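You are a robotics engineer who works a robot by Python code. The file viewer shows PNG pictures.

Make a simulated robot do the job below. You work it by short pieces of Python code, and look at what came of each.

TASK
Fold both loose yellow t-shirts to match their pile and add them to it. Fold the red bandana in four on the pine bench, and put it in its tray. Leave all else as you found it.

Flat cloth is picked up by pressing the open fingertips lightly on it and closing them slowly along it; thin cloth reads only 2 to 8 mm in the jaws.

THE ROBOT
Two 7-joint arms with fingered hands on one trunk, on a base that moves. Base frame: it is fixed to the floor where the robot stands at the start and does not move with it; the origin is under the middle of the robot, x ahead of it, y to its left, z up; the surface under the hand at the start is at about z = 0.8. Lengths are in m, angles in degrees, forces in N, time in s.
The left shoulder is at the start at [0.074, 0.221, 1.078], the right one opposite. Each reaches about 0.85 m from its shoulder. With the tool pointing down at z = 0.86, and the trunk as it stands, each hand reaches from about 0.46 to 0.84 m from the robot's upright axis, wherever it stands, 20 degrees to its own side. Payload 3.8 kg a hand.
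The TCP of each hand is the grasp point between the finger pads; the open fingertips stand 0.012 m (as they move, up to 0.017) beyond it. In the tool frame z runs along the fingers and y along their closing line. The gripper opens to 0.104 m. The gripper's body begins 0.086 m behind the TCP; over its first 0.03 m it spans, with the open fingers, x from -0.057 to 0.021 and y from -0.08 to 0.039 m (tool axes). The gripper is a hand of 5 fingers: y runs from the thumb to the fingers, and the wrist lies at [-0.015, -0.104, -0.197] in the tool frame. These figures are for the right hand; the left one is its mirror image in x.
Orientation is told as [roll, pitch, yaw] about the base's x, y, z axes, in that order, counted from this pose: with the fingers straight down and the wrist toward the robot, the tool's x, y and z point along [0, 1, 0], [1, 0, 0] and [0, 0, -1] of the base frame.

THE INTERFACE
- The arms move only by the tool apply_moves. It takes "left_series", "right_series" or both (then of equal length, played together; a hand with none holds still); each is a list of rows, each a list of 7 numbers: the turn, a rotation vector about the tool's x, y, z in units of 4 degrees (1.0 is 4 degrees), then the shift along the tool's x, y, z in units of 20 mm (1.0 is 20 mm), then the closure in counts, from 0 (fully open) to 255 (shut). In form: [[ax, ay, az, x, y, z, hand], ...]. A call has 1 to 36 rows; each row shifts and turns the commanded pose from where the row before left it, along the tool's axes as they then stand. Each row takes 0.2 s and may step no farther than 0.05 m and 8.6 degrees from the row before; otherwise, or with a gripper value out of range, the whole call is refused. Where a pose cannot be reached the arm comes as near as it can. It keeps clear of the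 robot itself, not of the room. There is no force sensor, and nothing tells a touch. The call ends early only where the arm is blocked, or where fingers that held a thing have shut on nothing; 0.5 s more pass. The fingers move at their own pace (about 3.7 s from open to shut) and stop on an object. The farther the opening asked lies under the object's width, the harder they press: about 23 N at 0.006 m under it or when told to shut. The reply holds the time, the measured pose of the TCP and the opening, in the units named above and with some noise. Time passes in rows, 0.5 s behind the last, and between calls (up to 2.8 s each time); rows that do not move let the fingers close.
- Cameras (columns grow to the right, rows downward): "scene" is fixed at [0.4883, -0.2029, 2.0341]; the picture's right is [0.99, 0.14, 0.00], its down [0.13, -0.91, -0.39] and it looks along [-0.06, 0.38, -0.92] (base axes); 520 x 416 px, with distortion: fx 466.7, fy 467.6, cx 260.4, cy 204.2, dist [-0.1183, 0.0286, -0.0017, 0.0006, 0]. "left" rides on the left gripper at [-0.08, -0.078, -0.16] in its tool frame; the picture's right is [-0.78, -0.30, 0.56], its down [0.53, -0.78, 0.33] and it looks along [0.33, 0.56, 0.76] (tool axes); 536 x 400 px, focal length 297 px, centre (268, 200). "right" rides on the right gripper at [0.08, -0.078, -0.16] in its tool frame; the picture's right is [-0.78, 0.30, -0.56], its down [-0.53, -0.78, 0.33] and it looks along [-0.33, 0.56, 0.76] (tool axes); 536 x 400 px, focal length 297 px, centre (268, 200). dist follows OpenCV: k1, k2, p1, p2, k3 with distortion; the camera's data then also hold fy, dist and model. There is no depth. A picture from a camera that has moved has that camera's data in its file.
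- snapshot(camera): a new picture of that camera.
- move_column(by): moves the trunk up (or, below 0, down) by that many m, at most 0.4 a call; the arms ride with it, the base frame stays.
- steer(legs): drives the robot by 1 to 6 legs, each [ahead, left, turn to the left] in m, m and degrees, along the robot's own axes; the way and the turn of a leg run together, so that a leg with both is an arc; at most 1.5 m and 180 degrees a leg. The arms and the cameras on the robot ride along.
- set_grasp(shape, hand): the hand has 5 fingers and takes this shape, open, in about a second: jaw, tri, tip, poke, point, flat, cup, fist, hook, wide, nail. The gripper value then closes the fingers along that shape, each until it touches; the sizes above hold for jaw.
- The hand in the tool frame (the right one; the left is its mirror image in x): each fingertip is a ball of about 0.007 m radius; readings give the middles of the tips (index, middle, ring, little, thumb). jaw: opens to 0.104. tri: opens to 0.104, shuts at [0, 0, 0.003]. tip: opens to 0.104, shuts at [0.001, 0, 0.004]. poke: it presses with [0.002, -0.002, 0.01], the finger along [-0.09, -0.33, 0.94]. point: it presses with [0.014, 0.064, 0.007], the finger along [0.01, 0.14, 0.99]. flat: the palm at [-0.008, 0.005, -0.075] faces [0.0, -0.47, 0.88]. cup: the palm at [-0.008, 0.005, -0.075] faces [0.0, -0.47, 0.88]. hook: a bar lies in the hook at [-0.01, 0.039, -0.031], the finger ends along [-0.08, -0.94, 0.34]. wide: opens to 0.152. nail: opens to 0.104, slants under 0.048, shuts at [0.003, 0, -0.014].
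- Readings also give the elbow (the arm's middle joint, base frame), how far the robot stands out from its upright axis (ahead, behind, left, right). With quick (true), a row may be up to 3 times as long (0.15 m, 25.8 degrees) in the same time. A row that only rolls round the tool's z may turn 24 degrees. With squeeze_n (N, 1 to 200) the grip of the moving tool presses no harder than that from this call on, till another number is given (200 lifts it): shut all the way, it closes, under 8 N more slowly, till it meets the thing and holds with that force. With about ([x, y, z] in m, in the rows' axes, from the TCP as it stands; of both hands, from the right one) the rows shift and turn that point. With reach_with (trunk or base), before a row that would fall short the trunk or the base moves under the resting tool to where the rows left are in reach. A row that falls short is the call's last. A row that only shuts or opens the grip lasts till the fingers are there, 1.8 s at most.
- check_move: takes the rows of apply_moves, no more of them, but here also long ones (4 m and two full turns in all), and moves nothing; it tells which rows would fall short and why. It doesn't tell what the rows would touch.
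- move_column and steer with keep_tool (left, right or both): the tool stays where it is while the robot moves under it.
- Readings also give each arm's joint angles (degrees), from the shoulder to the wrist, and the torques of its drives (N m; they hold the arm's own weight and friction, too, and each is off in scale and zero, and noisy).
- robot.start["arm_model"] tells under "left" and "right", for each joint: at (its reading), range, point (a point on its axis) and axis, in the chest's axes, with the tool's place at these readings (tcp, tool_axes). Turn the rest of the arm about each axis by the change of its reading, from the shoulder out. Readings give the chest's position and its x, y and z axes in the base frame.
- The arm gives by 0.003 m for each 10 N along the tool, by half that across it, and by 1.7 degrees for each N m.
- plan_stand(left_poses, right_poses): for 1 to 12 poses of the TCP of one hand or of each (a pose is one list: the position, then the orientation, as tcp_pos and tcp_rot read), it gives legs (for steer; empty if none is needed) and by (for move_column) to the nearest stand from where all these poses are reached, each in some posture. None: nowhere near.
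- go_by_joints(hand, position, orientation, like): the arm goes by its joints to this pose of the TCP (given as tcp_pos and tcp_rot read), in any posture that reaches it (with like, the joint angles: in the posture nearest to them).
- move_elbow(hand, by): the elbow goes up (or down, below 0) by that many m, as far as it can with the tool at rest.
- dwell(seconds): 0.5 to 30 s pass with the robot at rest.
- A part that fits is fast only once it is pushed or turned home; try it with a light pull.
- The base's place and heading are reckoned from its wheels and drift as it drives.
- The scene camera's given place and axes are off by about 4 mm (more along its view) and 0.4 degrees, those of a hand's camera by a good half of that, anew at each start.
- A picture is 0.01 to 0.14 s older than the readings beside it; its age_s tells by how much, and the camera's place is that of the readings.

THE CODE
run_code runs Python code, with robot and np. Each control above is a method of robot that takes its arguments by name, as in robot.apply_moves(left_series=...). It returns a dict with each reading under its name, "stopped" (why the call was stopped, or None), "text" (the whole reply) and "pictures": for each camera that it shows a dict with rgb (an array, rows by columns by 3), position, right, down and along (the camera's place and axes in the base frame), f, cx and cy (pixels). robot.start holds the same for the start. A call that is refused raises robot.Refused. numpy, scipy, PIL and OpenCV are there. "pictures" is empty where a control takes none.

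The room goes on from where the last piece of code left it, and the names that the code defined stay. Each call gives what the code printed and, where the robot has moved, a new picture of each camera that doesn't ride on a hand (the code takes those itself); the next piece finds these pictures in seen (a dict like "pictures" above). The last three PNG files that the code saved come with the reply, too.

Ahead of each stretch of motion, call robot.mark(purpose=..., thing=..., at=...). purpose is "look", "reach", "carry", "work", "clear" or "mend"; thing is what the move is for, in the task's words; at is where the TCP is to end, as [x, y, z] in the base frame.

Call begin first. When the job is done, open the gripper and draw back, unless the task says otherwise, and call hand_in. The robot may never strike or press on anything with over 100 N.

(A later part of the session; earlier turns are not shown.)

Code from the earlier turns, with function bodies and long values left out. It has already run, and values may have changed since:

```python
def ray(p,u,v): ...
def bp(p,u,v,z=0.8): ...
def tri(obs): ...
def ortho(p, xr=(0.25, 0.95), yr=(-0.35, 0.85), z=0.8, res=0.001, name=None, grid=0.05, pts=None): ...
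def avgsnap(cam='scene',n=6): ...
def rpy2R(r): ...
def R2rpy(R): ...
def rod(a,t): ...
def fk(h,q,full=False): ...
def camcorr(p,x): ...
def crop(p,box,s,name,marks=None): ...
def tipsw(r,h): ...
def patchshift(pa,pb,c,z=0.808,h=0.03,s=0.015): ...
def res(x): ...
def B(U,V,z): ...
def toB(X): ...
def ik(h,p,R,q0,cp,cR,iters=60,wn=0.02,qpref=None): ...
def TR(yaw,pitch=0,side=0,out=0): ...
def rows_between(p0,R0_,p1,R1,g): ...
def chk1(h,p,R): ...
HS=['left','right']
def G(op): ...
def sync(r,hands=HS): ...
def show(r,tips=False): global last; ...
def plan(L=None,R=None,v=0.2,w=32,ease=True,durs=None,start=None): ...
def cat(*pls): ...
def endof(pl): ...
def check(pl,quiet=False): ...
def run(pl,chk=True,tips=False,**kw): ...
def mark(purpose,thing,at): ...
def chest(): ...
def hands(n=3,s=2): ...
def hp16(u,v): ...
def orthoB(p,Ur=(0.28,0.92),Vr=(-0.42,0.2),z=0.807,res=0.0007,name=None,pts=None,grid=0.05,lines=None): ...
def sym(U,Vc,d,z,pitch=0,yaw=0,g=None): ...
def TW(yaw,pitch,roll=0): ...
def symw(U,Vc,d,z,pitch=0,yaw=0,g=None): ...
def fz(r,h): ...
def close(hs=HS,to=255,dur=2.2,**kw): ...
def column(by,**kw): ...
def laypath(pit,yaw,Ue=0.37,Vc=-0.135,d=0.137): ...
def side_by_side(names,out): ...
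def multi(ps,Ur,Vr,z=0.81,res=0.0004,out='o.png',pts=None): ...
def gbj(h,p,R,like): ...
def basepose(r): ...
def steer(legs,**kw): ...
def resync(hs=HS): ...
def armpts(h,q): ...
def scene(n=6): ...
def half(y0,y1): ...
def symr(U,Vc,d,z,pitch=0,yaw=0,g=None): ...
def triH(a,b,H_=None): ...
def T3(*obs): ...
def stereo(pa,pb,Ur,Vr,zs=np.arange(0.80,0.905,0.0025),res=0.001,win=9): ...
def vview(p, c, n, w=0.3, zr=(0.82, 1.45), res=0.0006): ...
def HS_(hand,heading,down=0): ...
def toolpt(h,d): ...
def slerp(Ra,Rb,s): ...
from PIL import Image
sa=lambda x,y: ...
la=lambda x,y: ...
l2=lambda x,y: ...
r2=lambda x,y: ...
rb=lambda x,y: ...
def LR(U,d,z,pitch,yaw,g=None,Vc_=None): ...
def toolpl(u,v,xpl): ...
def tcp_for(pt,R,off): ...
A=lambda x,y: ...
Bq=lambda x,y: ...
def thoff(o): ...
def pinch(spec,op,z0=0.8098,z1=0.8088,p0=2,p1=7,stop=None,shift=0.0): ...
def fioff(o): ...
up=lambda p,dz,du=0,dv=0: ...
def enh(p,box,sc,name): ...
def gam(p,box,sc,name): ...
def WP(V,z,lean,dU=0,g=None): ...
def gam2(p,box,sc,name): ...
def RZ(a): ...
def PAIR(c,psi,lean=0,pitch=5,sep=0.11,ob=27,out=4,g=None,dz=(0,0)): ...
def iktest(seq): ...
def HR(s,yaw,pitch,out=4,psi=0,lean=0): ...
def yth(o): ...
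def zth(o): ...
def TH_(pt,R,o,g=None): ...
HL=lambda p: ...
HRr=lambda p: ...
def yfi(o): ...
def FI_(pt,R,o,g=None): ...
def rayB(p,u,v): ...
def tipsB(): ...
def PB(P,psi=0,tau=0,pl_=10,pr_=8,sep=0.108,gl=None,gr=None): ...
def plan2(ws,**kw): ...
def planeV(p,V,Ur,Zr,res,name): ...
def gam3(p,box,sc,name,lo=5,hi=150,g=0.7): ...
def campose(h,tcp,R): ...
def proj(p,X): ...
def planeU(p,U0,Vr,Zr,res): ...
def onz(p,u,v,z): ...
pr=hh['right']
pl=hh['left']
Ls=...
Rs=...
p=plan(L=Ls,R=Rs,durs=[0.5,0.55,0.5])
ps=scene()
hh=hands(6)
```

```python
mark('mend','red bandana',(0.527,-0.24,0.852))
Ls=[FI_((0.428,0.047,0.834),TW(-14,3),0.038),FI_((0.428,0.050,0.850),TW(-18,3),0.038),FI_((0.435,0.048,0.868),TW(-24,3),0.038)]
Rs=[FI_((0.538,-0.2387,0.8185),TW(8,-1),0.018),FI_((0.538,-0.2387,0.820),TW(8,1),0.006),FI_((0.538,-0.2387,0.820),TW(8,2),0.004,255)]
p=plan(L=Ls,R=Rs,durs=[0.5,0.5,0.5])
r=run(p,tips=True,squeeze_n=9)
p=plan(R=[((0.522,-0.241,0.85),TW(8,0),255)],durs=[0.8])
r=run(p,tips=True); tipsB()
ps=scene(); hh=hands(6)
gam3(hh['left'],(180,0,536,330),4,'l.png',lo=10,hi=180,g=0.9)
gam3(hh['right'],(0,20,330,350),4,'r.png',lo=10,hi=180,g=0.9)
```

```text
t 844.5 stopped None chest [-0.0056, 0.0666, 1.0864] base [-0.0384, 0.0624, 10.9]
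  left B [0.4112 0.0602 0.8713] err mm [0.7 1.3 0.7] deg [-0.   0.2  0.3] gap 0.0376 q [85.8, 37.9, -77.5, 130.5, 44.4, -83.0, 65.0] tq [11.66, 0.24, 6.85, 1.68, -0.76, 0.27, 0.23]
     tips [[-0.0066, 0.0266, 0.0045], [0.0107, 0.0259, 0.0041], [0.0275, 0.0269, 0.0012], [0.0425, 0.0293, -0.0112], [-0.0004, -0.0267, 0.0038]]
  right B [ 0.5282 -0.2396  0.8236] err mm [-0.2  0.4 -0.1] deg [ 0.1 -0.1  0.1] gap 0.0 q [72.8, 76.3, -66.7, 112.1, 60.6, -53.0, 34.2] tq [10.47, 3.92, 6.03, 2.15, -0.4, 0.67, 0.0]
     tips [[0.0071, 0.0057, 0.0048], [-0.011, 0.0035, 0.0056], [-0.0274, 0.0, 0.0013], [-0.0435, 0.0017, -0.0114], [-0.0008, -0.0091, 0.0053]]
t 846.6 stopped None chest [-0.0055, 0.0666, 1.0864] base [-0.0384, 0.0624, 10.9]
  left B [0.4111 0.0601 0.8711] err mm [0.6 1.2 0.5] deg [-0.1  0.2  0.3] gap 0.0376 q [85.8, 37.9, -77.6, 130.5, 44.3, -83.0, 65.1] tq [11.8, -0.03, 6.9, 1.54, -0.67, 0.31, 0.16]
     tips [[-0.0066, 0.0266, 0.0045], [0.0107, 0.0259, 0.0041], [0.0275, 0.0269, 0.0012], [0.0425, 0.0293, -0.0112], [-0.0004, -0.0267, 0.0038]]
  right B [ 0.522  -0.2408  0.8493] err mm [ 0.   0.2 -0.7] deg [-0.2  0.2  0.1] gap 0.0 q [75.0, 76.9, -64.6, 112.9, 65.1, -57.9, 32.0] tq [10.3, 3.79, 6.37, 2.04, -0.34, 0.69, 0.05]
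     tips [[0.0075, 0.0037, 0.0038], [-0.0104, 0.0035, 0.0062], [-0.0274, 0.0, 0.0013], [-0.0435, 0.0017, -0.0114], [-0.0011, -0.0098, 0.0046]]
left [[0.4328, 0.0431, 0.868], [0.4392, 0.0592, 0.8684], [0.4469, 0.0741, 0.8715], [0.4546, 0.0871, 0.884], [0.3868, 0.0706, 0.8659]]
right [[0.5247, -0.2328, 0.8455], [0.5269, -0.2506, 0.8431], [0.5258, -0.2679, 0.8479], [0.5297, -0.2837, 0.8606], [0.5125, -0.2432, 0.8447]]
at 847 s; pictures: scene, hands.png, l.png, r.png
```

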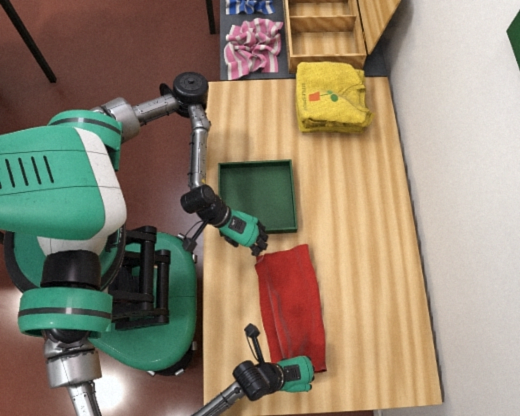

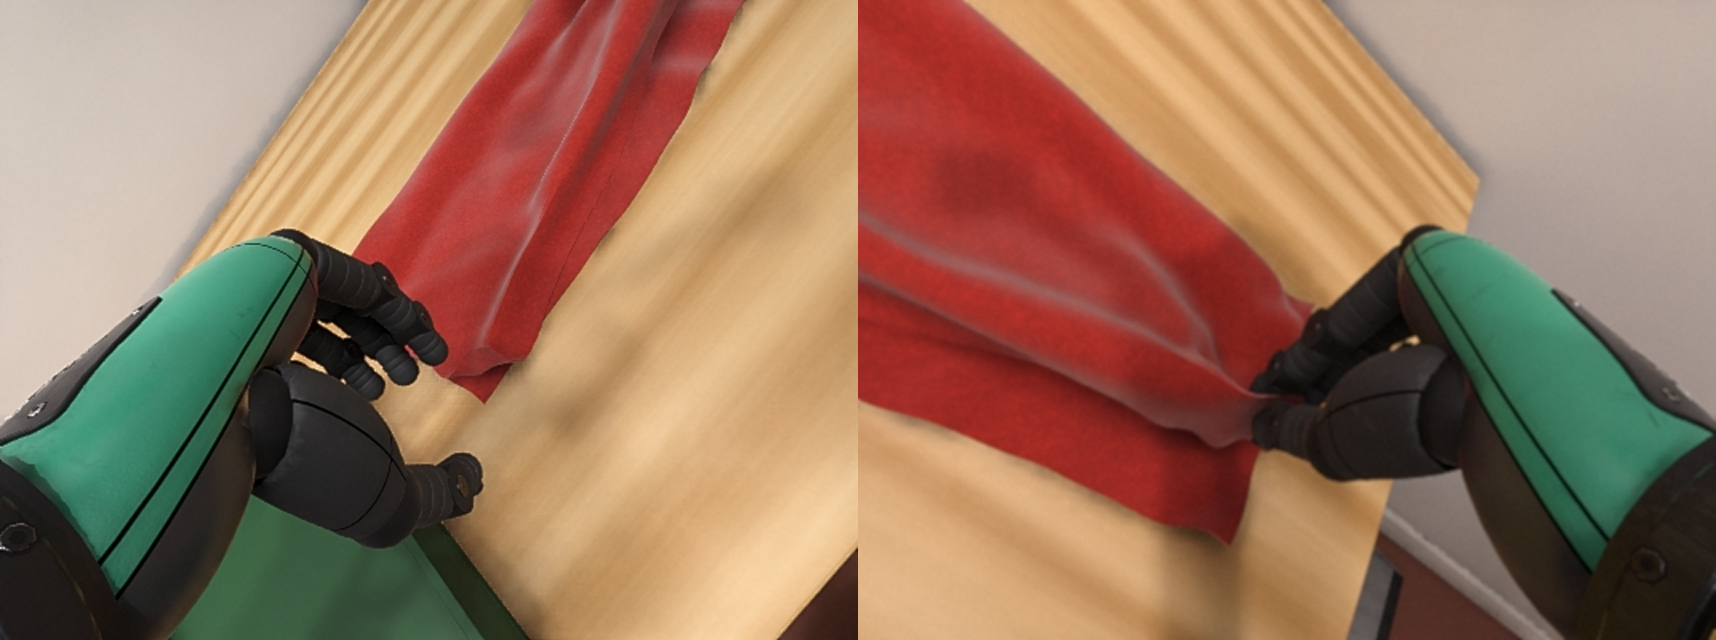

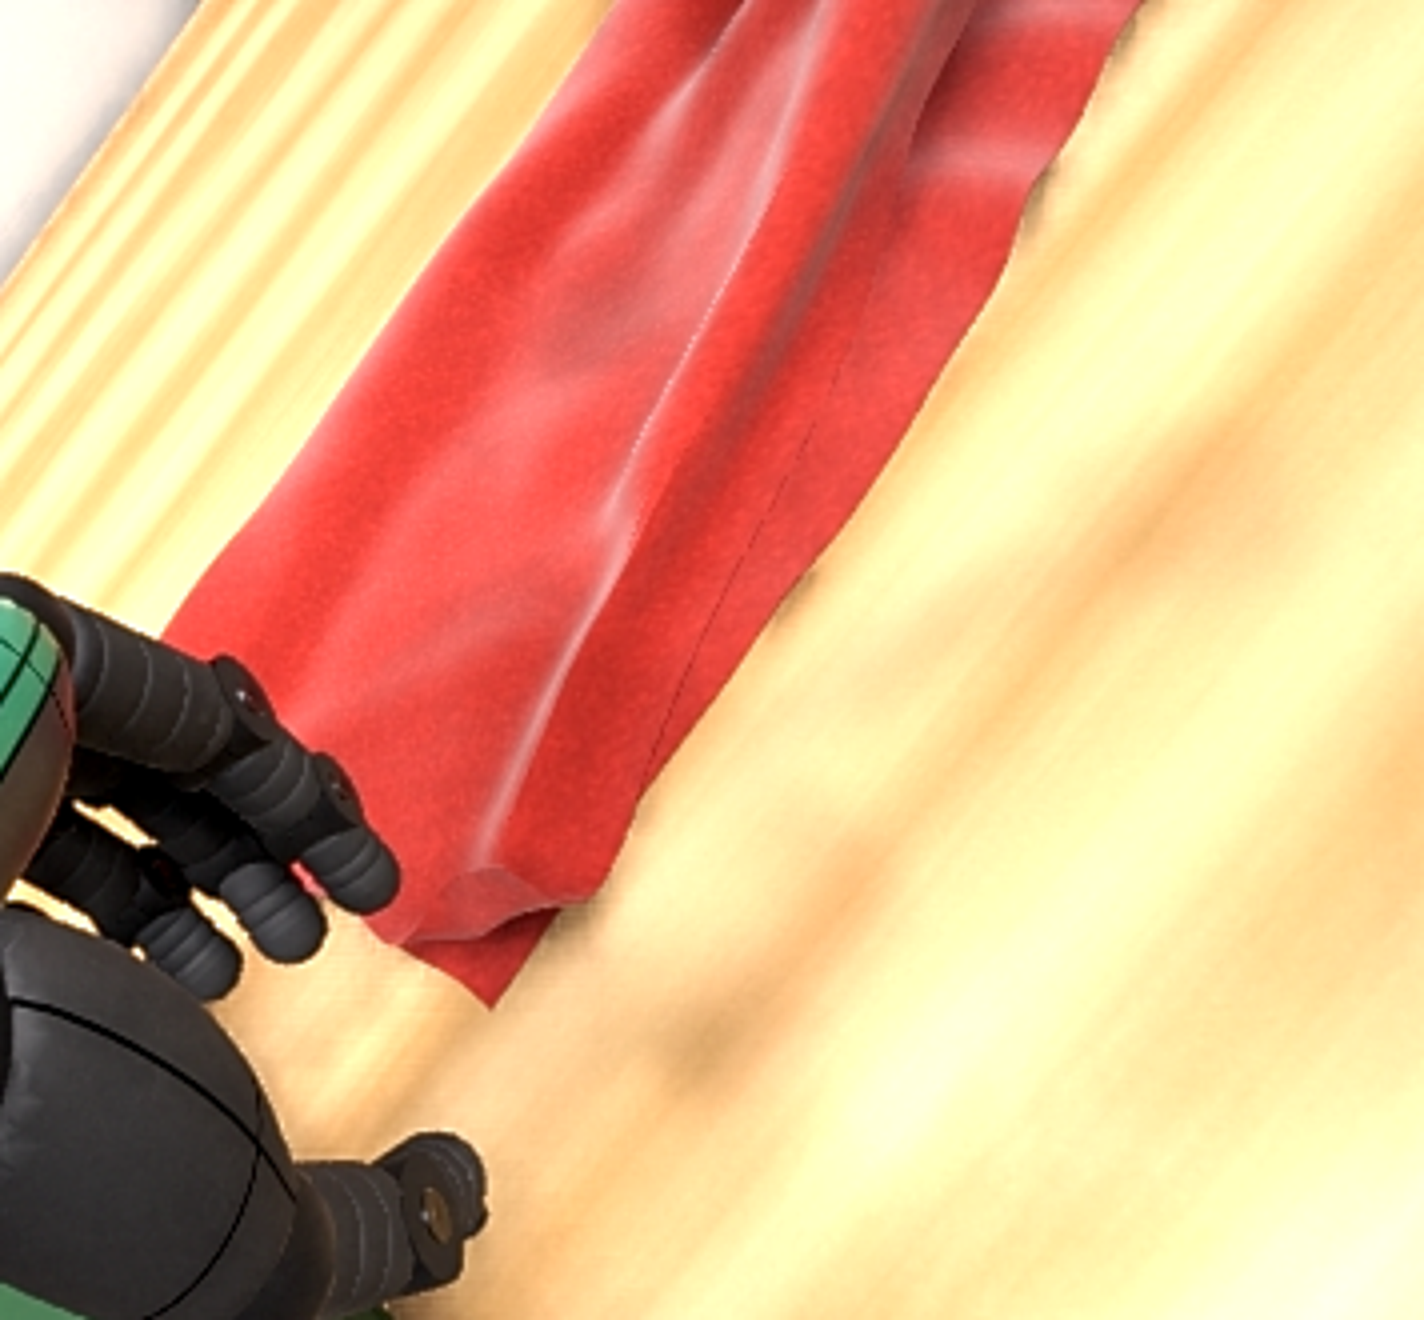

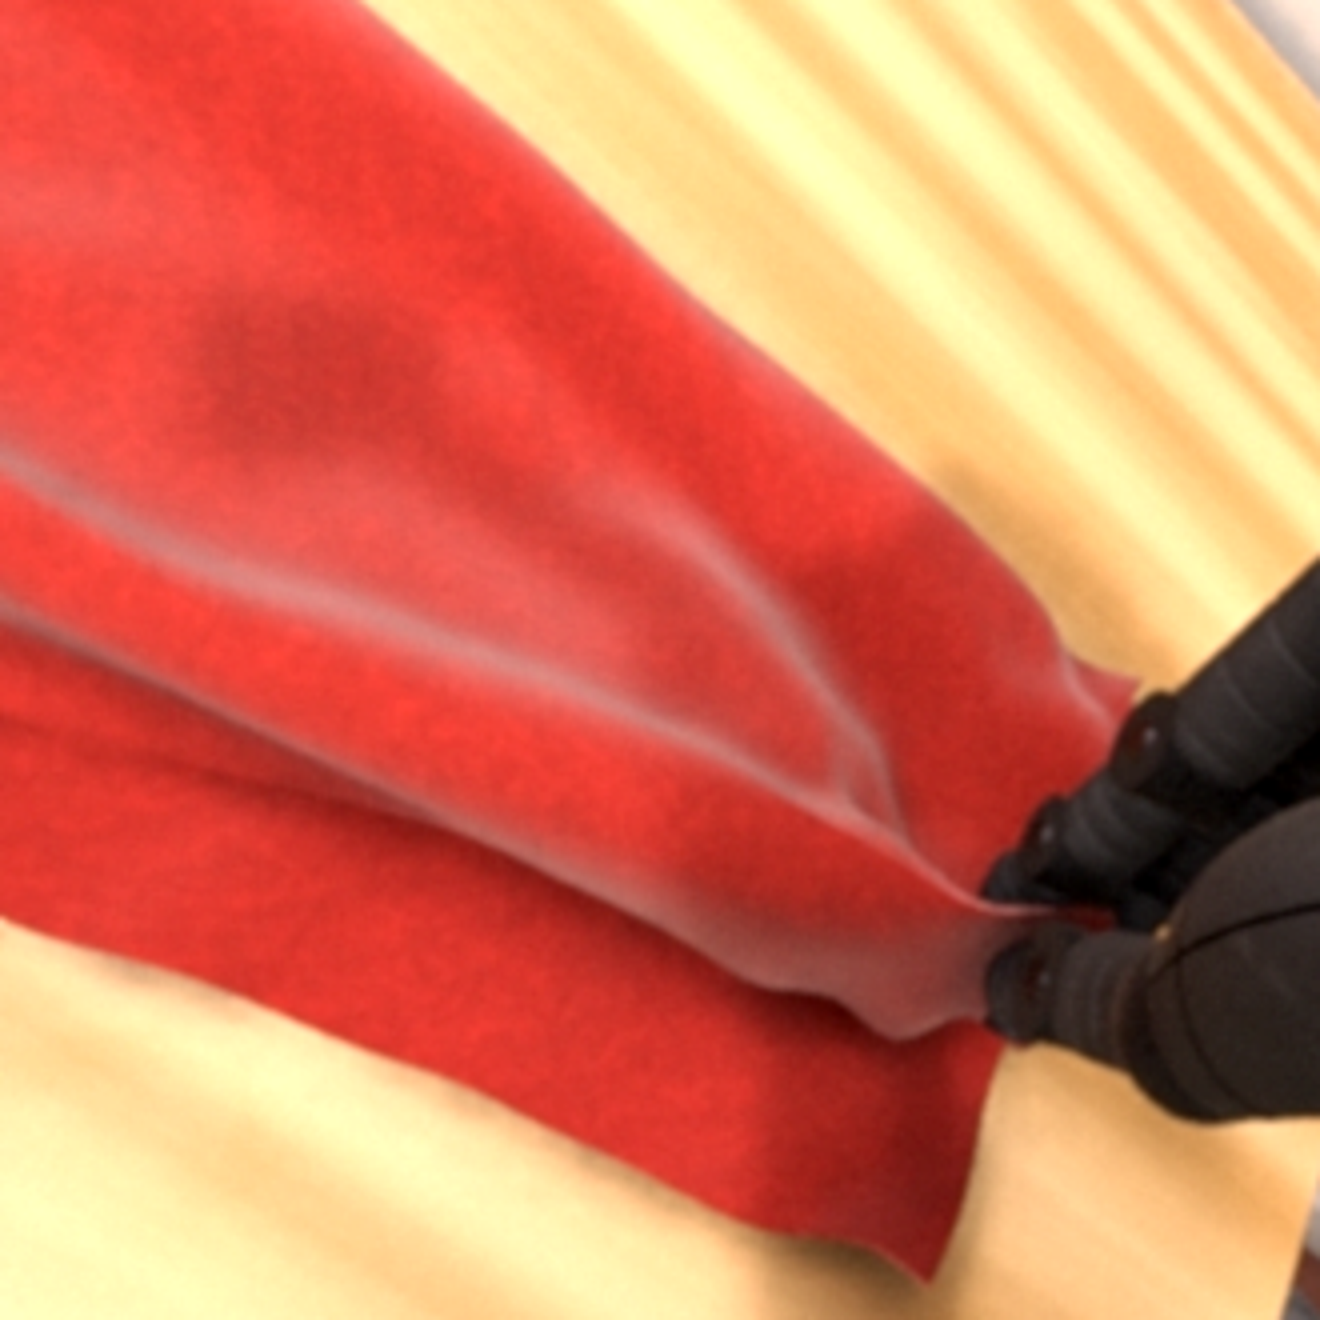

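```python
pr=hh['right']; pl=hh['left']
def onU(p,u,v,U):
    o,d=rayB(p,u-.5,v-.5); return np.round(o+d*(U-o[0])/d[0],4)
print(np.round(toB(pr['position']),3),np.round(toB(pl['position']),3))
for nm,(x,y) in [('flap low',(900,1040)),('flap2',(780,990)),('flap at thumb',(980,1020)),('hide',(430,820)),('ridge top',(1000,912)),('ridge top2',(850,810))]:
    print(nm,[onU(pr,x/4,20+y/4,U).tolist() for U in (0.505,0.515,0.525)])
print('BR',onz(pr,930/4,20+1283/4,0.805),'hide',onz(pr,430/4,20+820/4,0.807), onz(pr,0,20+720/4,0.807))
for nm,(x,y),z in [('BL',(492,1008),0.804),('near',(598,895),0.806),('tip',(490,868),0.83),('tip',(490,868),0.82),('base',(400,943),0.81)]:
    print(nm,onz(pl,180+x/4,y/4,z))
gam3(ps,(245,235,335,385),8,'s.png',lo=10,hi=200,g=0.9)
gam3(pl,(260,190,350,265),12,'l.png',lo=10,hi=180,g=0.9)
multi([ps,pl,pr],(0.40,0.66),(-0.30,0.10),z=0.808,res=0.0006,out='o7.png')
```

```text
[ 0.434 -0.172  1.009] [0.299 0.022 1.026]
flap low [[0.505, -0.235, 0.8224], [0.515, -0.2438, 0.7962], [0.525, -0.2526, 0.77]]
flap2 [[0.505, -0.2162, 0.8078], [0.515, -0.2224, 0.7796], [0.525, -0.2285, 0.7513]]
flap at thumb [[0.505, -0.2358, 0.8484], [0.515, -0.2447, 0.8259], [0.525, -0.2536, 0.8033]]
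hide [[0.505, -0.1518, 0.7716], [0.515, -0.149, 0.7383], [0.525, -0.1461, 0.705]]
ridge top [[0.505, -0.2193, 0.8788], [0.515, -0.2259, 0.8605], [0.525, -0.2325, 0.8422]]
ridge top2 [[0.505, -0.1962, 0.8752], [0.515, -0.1996, 0.8564], [0.525, -0.203, 0.8376]]
BR [ 0.48   -0.2677  0.805 ] hide [ 0.4944 -0.1549  0.807 ] [ 0.4724 -0.1063  0.807 ]
BL [0.4377 0.0568 0.804 ]
near [0.4327 0.0233 0.806 ]
tip [0.4418 0.032  0.83  ]
tip [0.4491 0.0324 0.82  ]
base [0.4637 0.0592 0.81  ]
at 847 s; pictures: s.png, l.png
```

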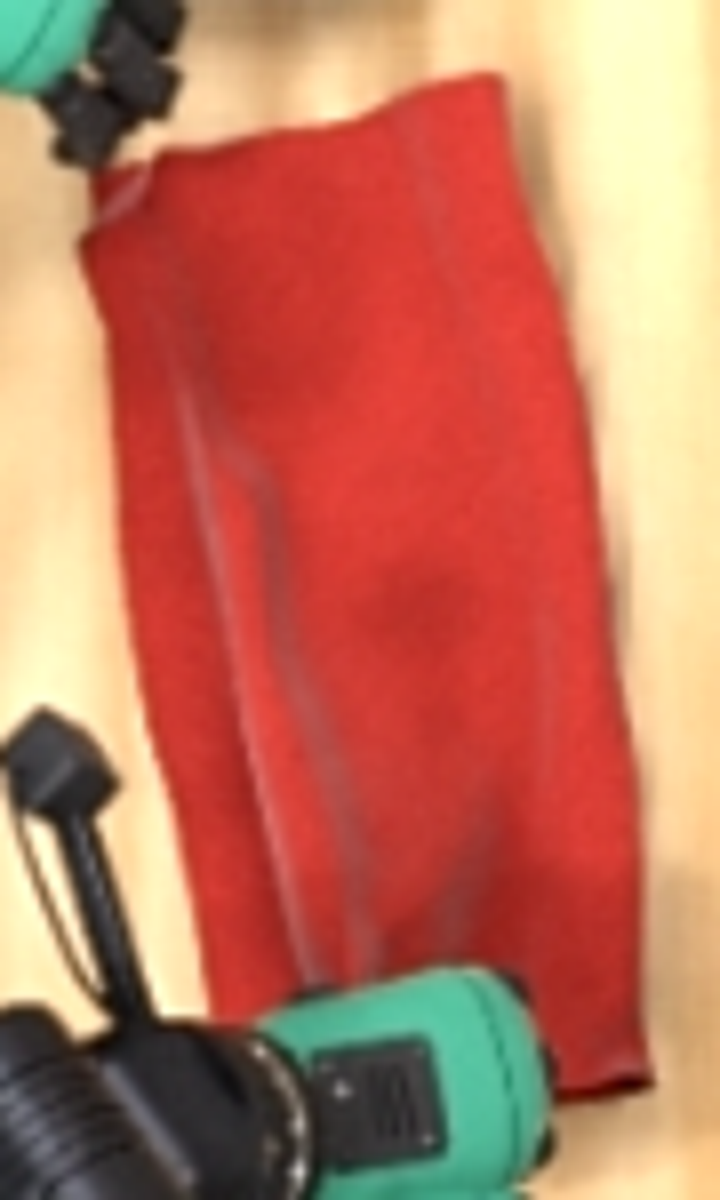

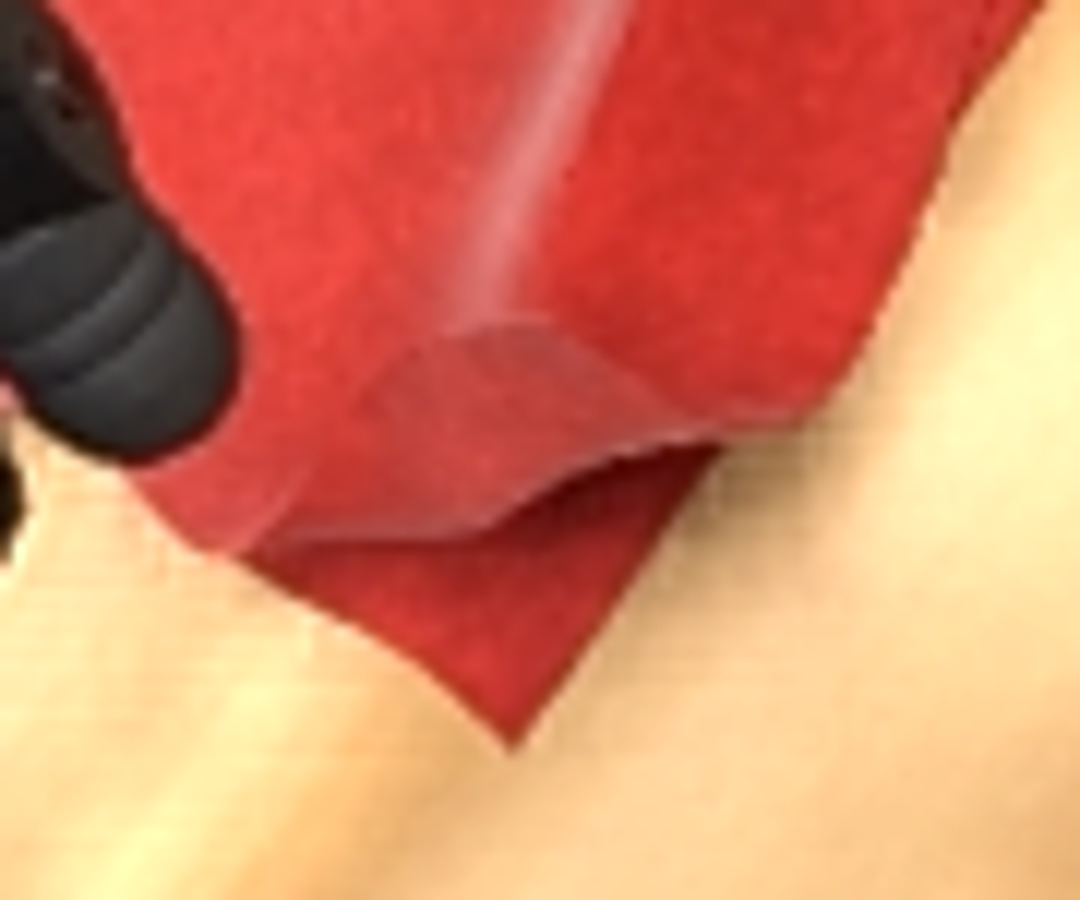

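```python
mark('mend','red bandana',(0.492,-0.243,0.862))
p=plan(L=[FI_((0.470,0.018,0.848),TW(-45,3),0.038)],R=[((0.494,-0.243,0.862),TW(8,0),255)],durs=[1.0])
r=run(p,tips=True); tipsB()
ps=scene(); hh=hands(6)
gam3(hh['left'],(230,0,536,300),4,'l.png',lo=10,hi=180,g=0.9)
gam3(hh['right'],(0,20,330,350),4,'r.png',lo=10,hi=180,g=0.9)
```

```text
t 848.8 stopped None chest [-0.0053, 0.0668, 1.0852] base [-0.0384, 0.0624, 10.9]
  left B [0.4514 0.0381 0.8511] err mm [0.5 1.1 0.5] deg [0.1 0.1 0.3] gap 0.0376 q [86.2, 37.6, -78.8, 117.8, 55.7, -63.8, 36.9] tq [12.44, -0.45, 7.62, 1.56, -0.47, 0.7, 0.17]
     tips [[-0.0066, 0.0266, 0.0045], [0.0107, 0.0259, 0.0041], [0.0275, 0.0269, 0.0012], [0.0425, 0.0293, -0.0112], [-0.0004, -0.0267, 0.0038]]
  right B [ 0.4938 -0.2427  0.8617] err mm [-0.2  0.3 -0.3] deg [-0.2  0.2  0.2] gap 0.0 q [74.8, 82.7, -63.4, 119.4, 66.9, -58.1, 33.6] tq [9.65, 3.15, 5.88, 1.3, -0.39, 0.62, -0.03]
     tips [[0.0075, 0.0037, 0.0038], [-0.0104, 0.0035, 0.0062], [-0.0274, 0.0, 0.0013], [-0.0435, 0.0017, -0.0114], [-0.0011, -0.0098, 0.0046]]
left [[0.4656, 0.0144, 0.8479], [0.4774, 0.0271, 0.8483], [0.4899, 0.0383, 0.8513], [0.5018, 0.0476, 0.8638], [0.4325, 0.0566, 0.846]]
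right [[0.4964, -0.2347, 0.8579], [0.4987, -0.2525, 0.8555], [0.4975, -0.2698, 0.8603], [0.5014, -0.2856, 0.873], [0.4842, -0.2451, 0.8571]]
at 849 s; pictures: scene, hands.png, l.png, r.png
```

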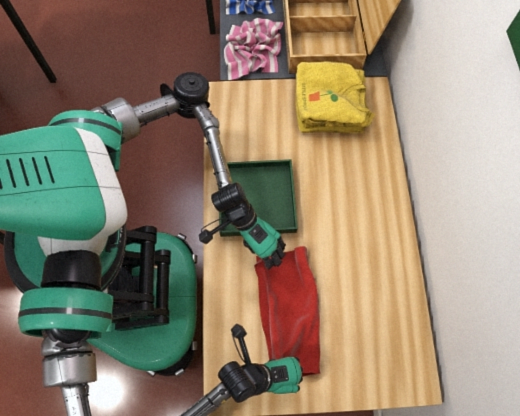

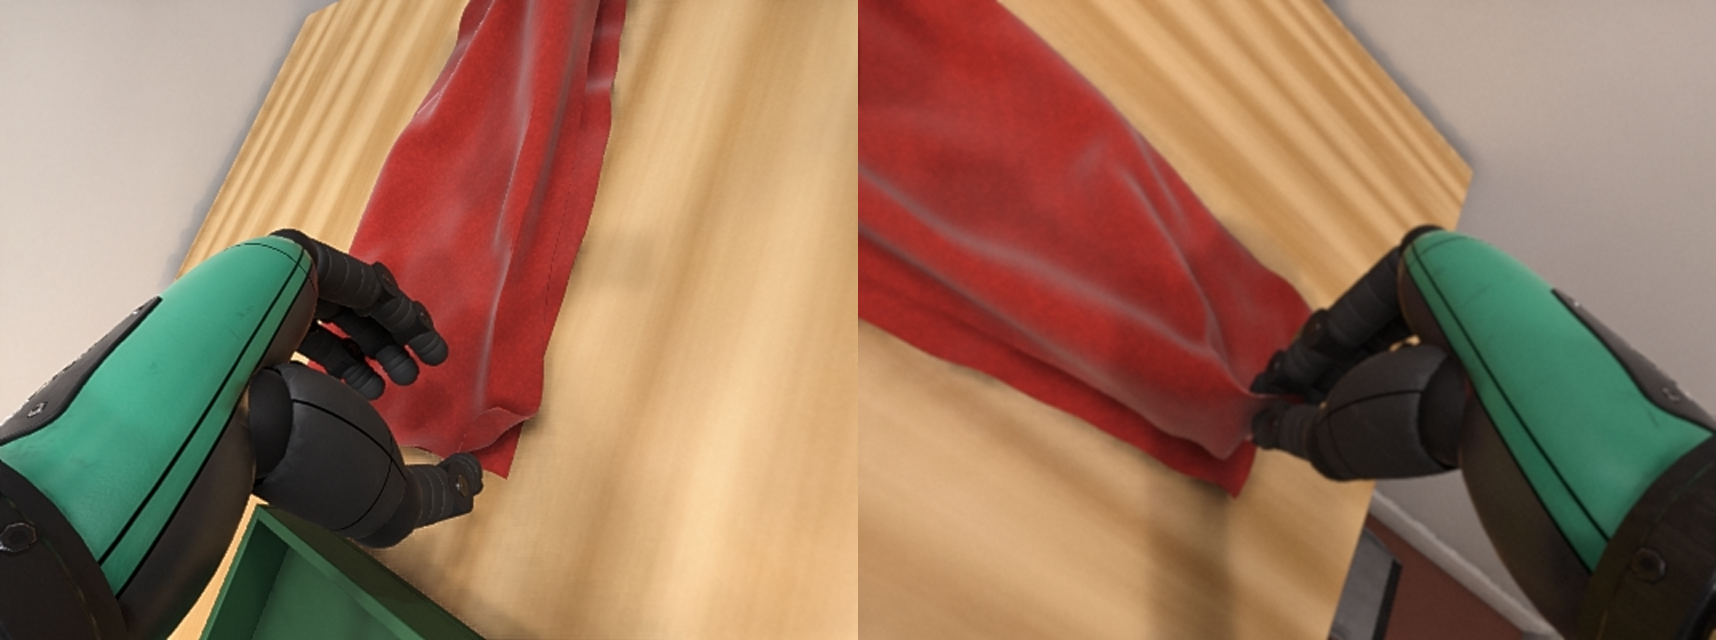

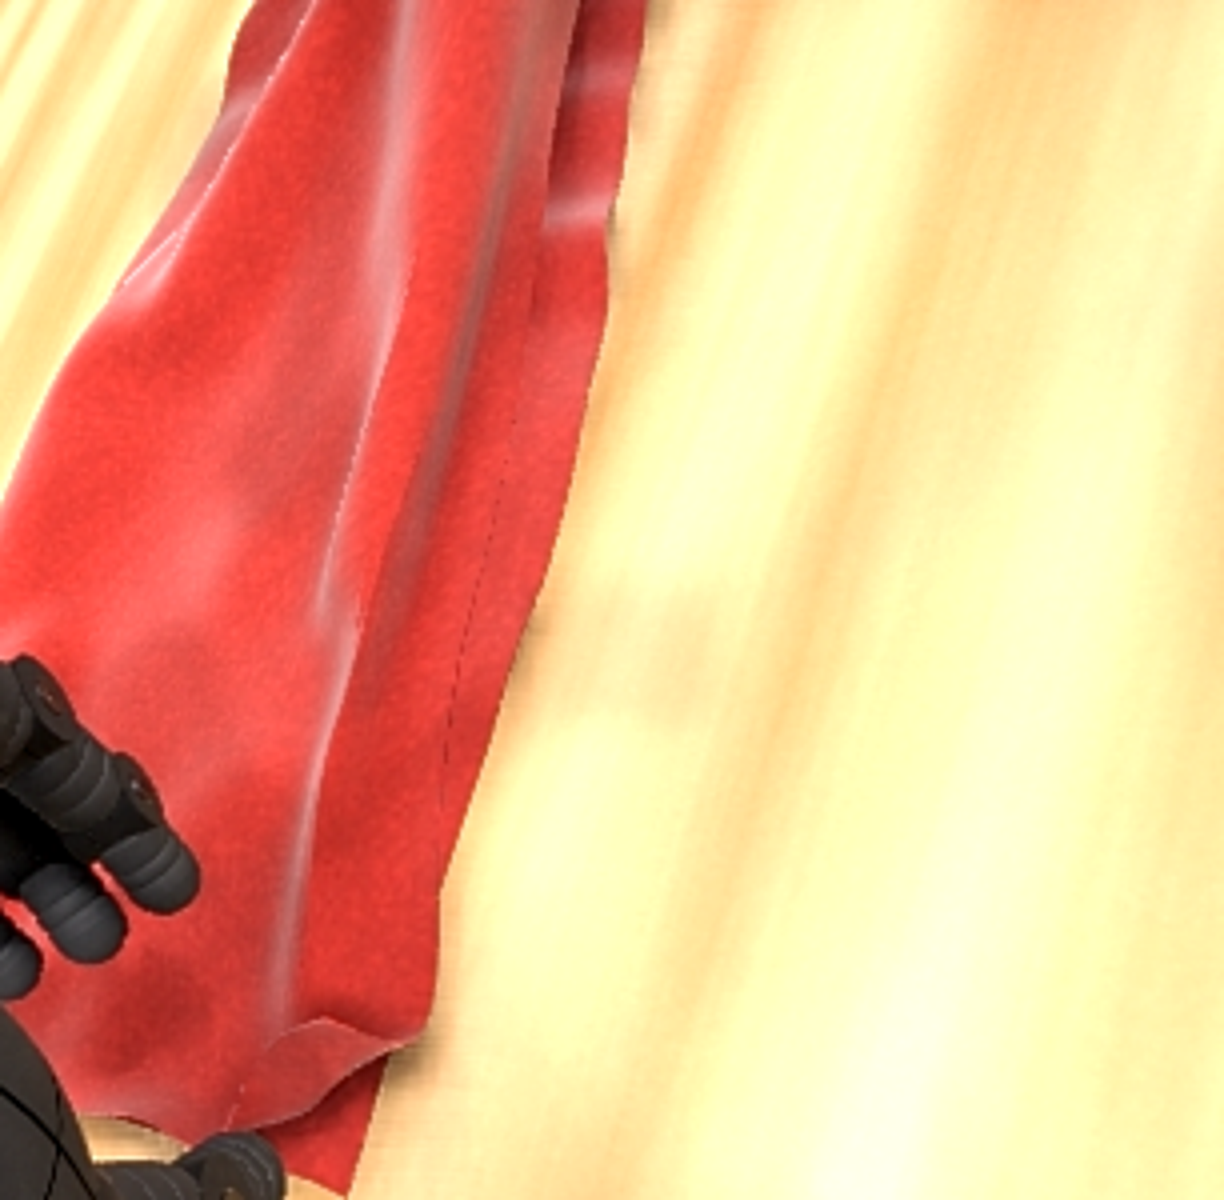

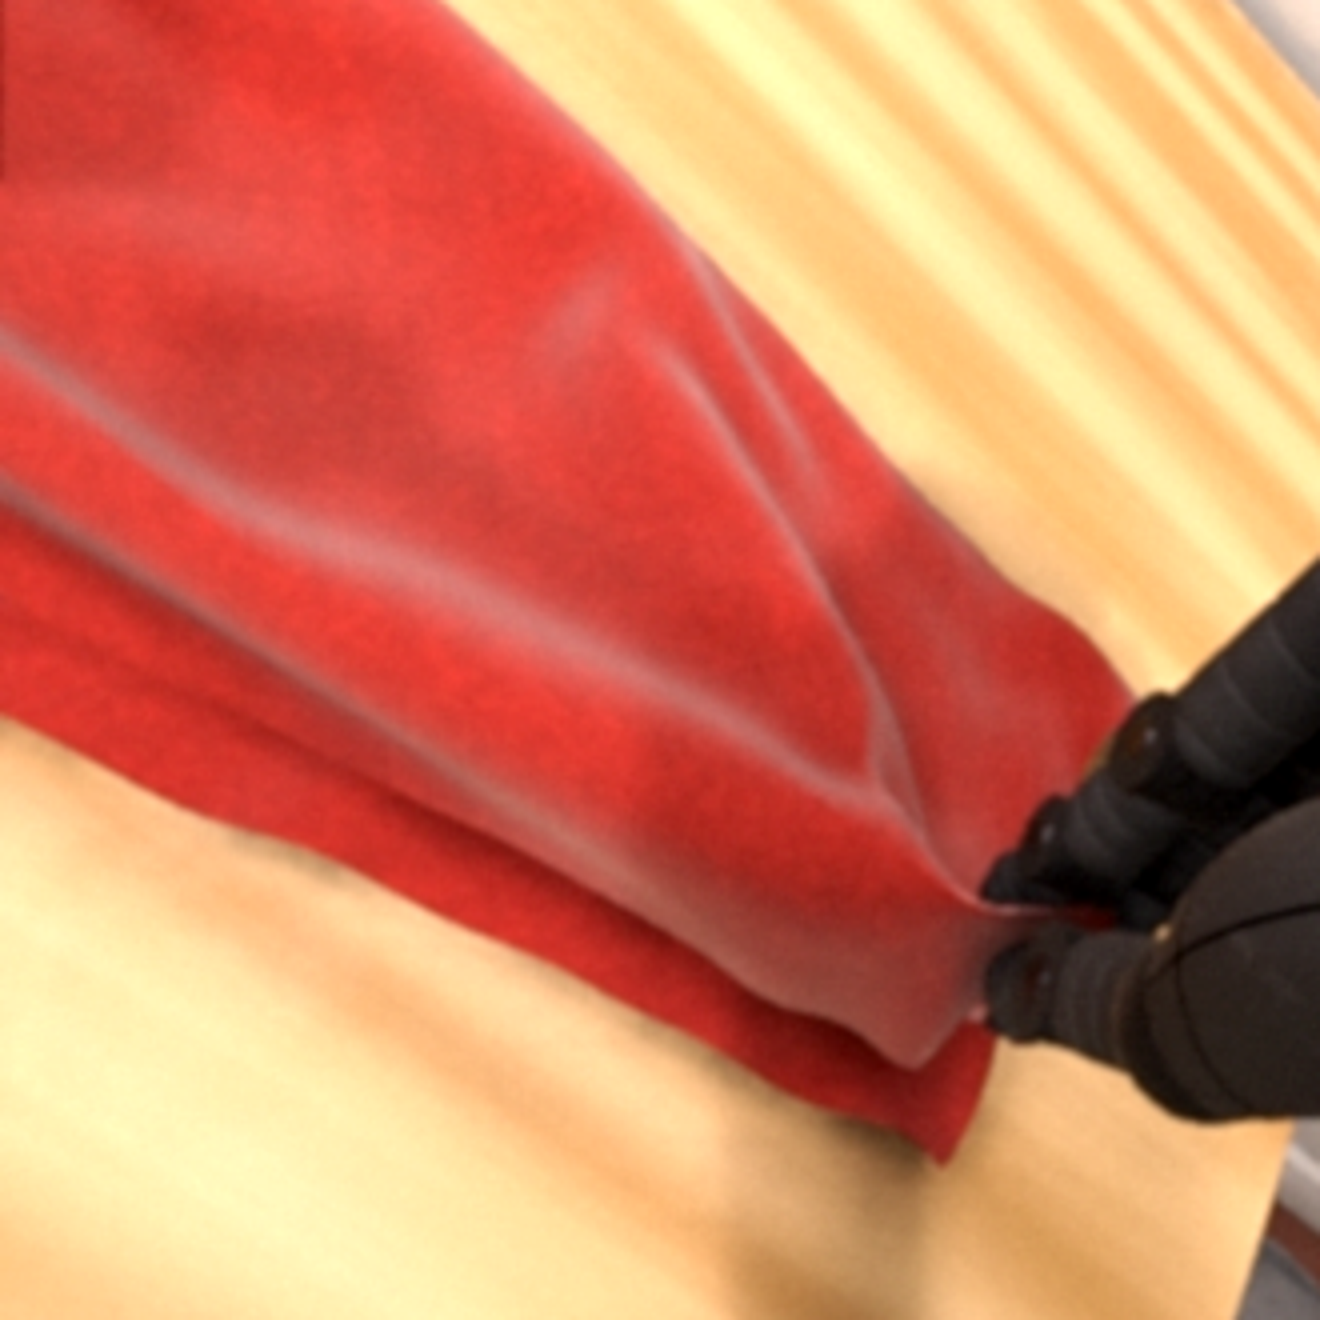

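```python
pr=hh['right']; pl=hh['left']
print(np.round(toB(pr['position']),3),np.round(toB(pl['position']),3))
for nm,(x,y) in [('flap low',(915,1068)),('flap2',(800,1012)),('e3',(600,890)),('e4',(400,795)),('flap at thumb',(965,1020)),('ridge top',(1000,912)),('ridge top2',(880,800))]:
    print(nm,[onU(pr,x/4,20+y/4,U).tolist() for U in (0.47,0.478,0.486,0.494)])
print('BR',onz(pr,943/4,20+1163/4,0.805))
gam3(ps,(245,235,335,385),8,'s.png',lo=10,hi=200,g=0.9)
gam3(pr,(170,170,300,320),9,'r.png',lo=10,hi=180,g=0.9)
multi([ps,pl,pr],(0.40,0.66),(-0.30,0.10),z=0.808,res=0.0006,out='o8.png')
Image.open('o8.png').save('o8b.png')
```

```text
[ 0.406 -0.174  1.021] [0.334 0.043 1.006]
flap low [[0.47, -0.2365, 0.8473], [0.478, -0.2443, 0.8256], [0.486, -0.2522, 0.8039], [0.494, -0.26, 0.7822]]
flap2 [[0.47, -0.2185, 0.8371], [0.478, -0.2241, 0.8142], [0.486, -0.2297, 0.7912], [0.494, -0.2353, 0.7682]]
e3 [[0.47, -0.1827, 0.8284], [0.478, -0.1838, 0.8044], [0.486, -0.185, 0.7804], [0.494, -0.1861, 0.7563]]
e4 [[0.47, -0.1493, 0.8089], [0.478, -0.1463, 0.7824], [0.486, -0.1433, 0.7559], [0.494, -0.1403, 0.7294]]
flap at thumb [[0.47, -0.2301, 0.8734], [0.478, -0.2371, 0.855], [0.486, -0.2442, 0.8366], [0.494, -0.2512, 0.8181]]
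ridge top [[0.47, -0.2159, 0.9038], [0.478, -0.2212, 0.8891], [0.486, -0.2265, 0.8745], [0.494, -0.2318, 0.8598]]
ridge top2 [[0.47, -0.1962, 0.9067], [0.478, -0.199, 0.8924], [0.486, -0.2019, 0.8781], [0.494, -0.2047, 0.8638]]
BR [ 0.4739 -0.2661  0.805 ]
at 849 s; pictures: s.png, r.png
```

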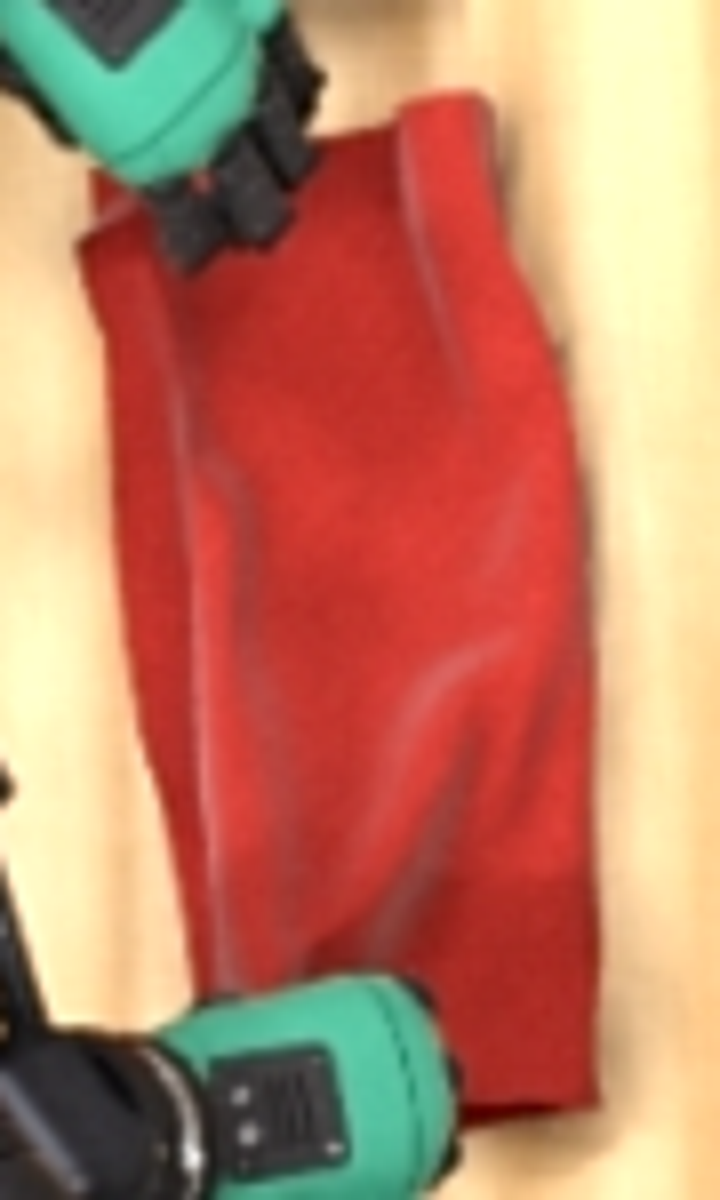

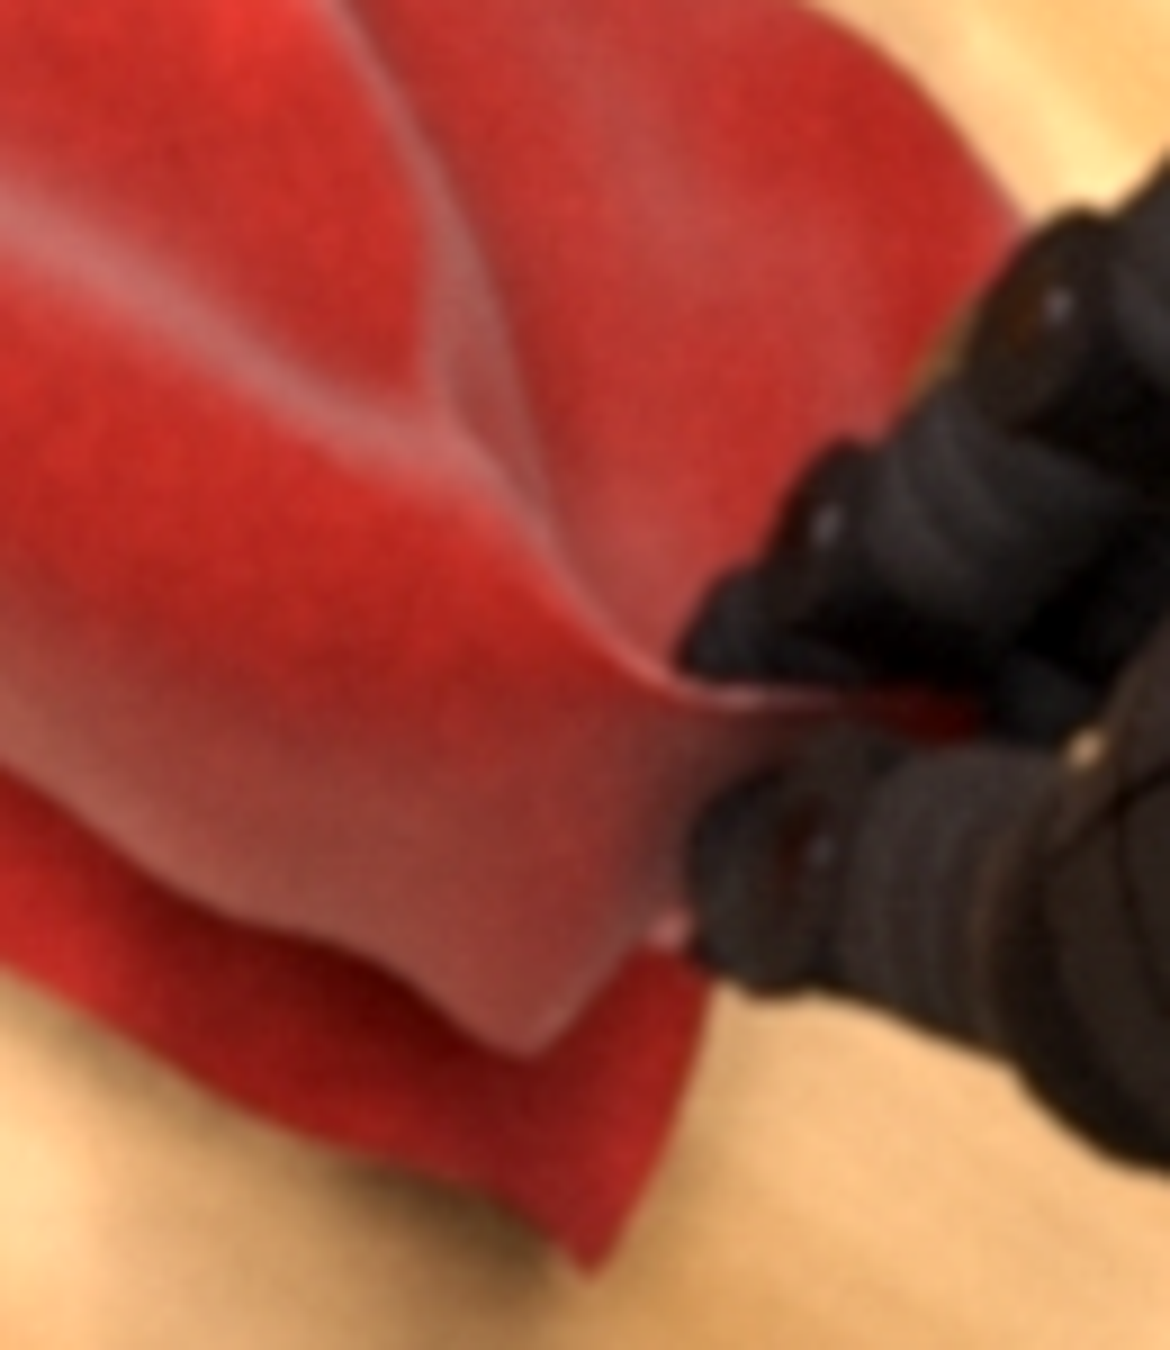

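```python
mark('mend','red bandana',(0.528,-0.25,0.8175))
Ls=[FI_((0.468,0.020,0.822),TW(-45,0),0.034),FI_((0.455,0.033,0.8185),TW(-45,0),0.028),FI_((0.441,0.046,0.8155),TW(-45,0),0.022)]
Rs=[((0.493,-0.247,0.846),TW(6,-14),255),((0.511,-0.250,0.833),TW(5,-14),255),((0.529,-0.251,0.8195),TW(5,-2),255)]
p=plan(L=Ls,R=Rs,durs=[0.7,0.6,0.7])
r=run(p,tips=True); tipsB()
ps=scene(); hh=hands(6)
gam3(ps,(245,235,335,385),8,'s.png',lo=10,hi=200,g=0.9)
gam3(hh['right'],(0,20,330,350),4,'r.png',lo=10,hi=180,g=0.9)
```

```text
t 851.7 stopped None chest [-0.0054, 0.0667, 1.0852] base [-0.0384, 0.0624, 10.9]
  left B [0.4299 0.0592 0.8202] err mm [1.1 1.  0.7] deg [-0.   0.2  0.3] gap 0.0222 q [83.0, 41.3, -80.4, 121.5, 53.7, -63.9, 37.2] tq [12.46, -0.36, 7.47, 1.9, -0.3, 0.51, 0.17]
     tips [[-0.0066, 0.0172, 0.0037], [0.0106, 0.018, 0.004], [0.0278, 0.0173, 0.001], [0.0431, 0.0203, -0.0117], [-0.0003, -0.0191, 0.0029]]
  right B [ 0.5279 -0.2505  0.8185] err mm [-1.1  0.5 -1. ] deg [0.1 0.3 0.1] gap 0.0 q [71.5, 74.5, -64.0, 109.3, 62.6, -58.0, 33.7] tq [10.48, 4.48, 6.11, 2.46, -0.32, 0.76, -0.03]
     tips [[0.0069, 0.0033, 0.0045], [-0.011, 0.0032, 0.0052], [-0.0274, 0.0, 0.0013], [-0.0435, 0.0017, -0.0114], [-0.0023, -0.0075, 0.0044]]
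left [[0.4373, 0.0423, 0.8165], [0.4501, 0.0539, 0.8162], [0.4618, 0.0665, 0.8193], [0.4748, 0.0751, 0.8321], [0.4163, 0.0725, 0.8173]]
right [[0.5304, -0.2433, 0.8139], [0.5319, -0.2611, 0.8131], [0.5302, -0.2778, 0.8171], [0.5338, -0.2937, 0.8296], [0.5205, -0.2534, 0.8144]]
at 852 s; pictures: scene, hands.png, s.png, r.png
```

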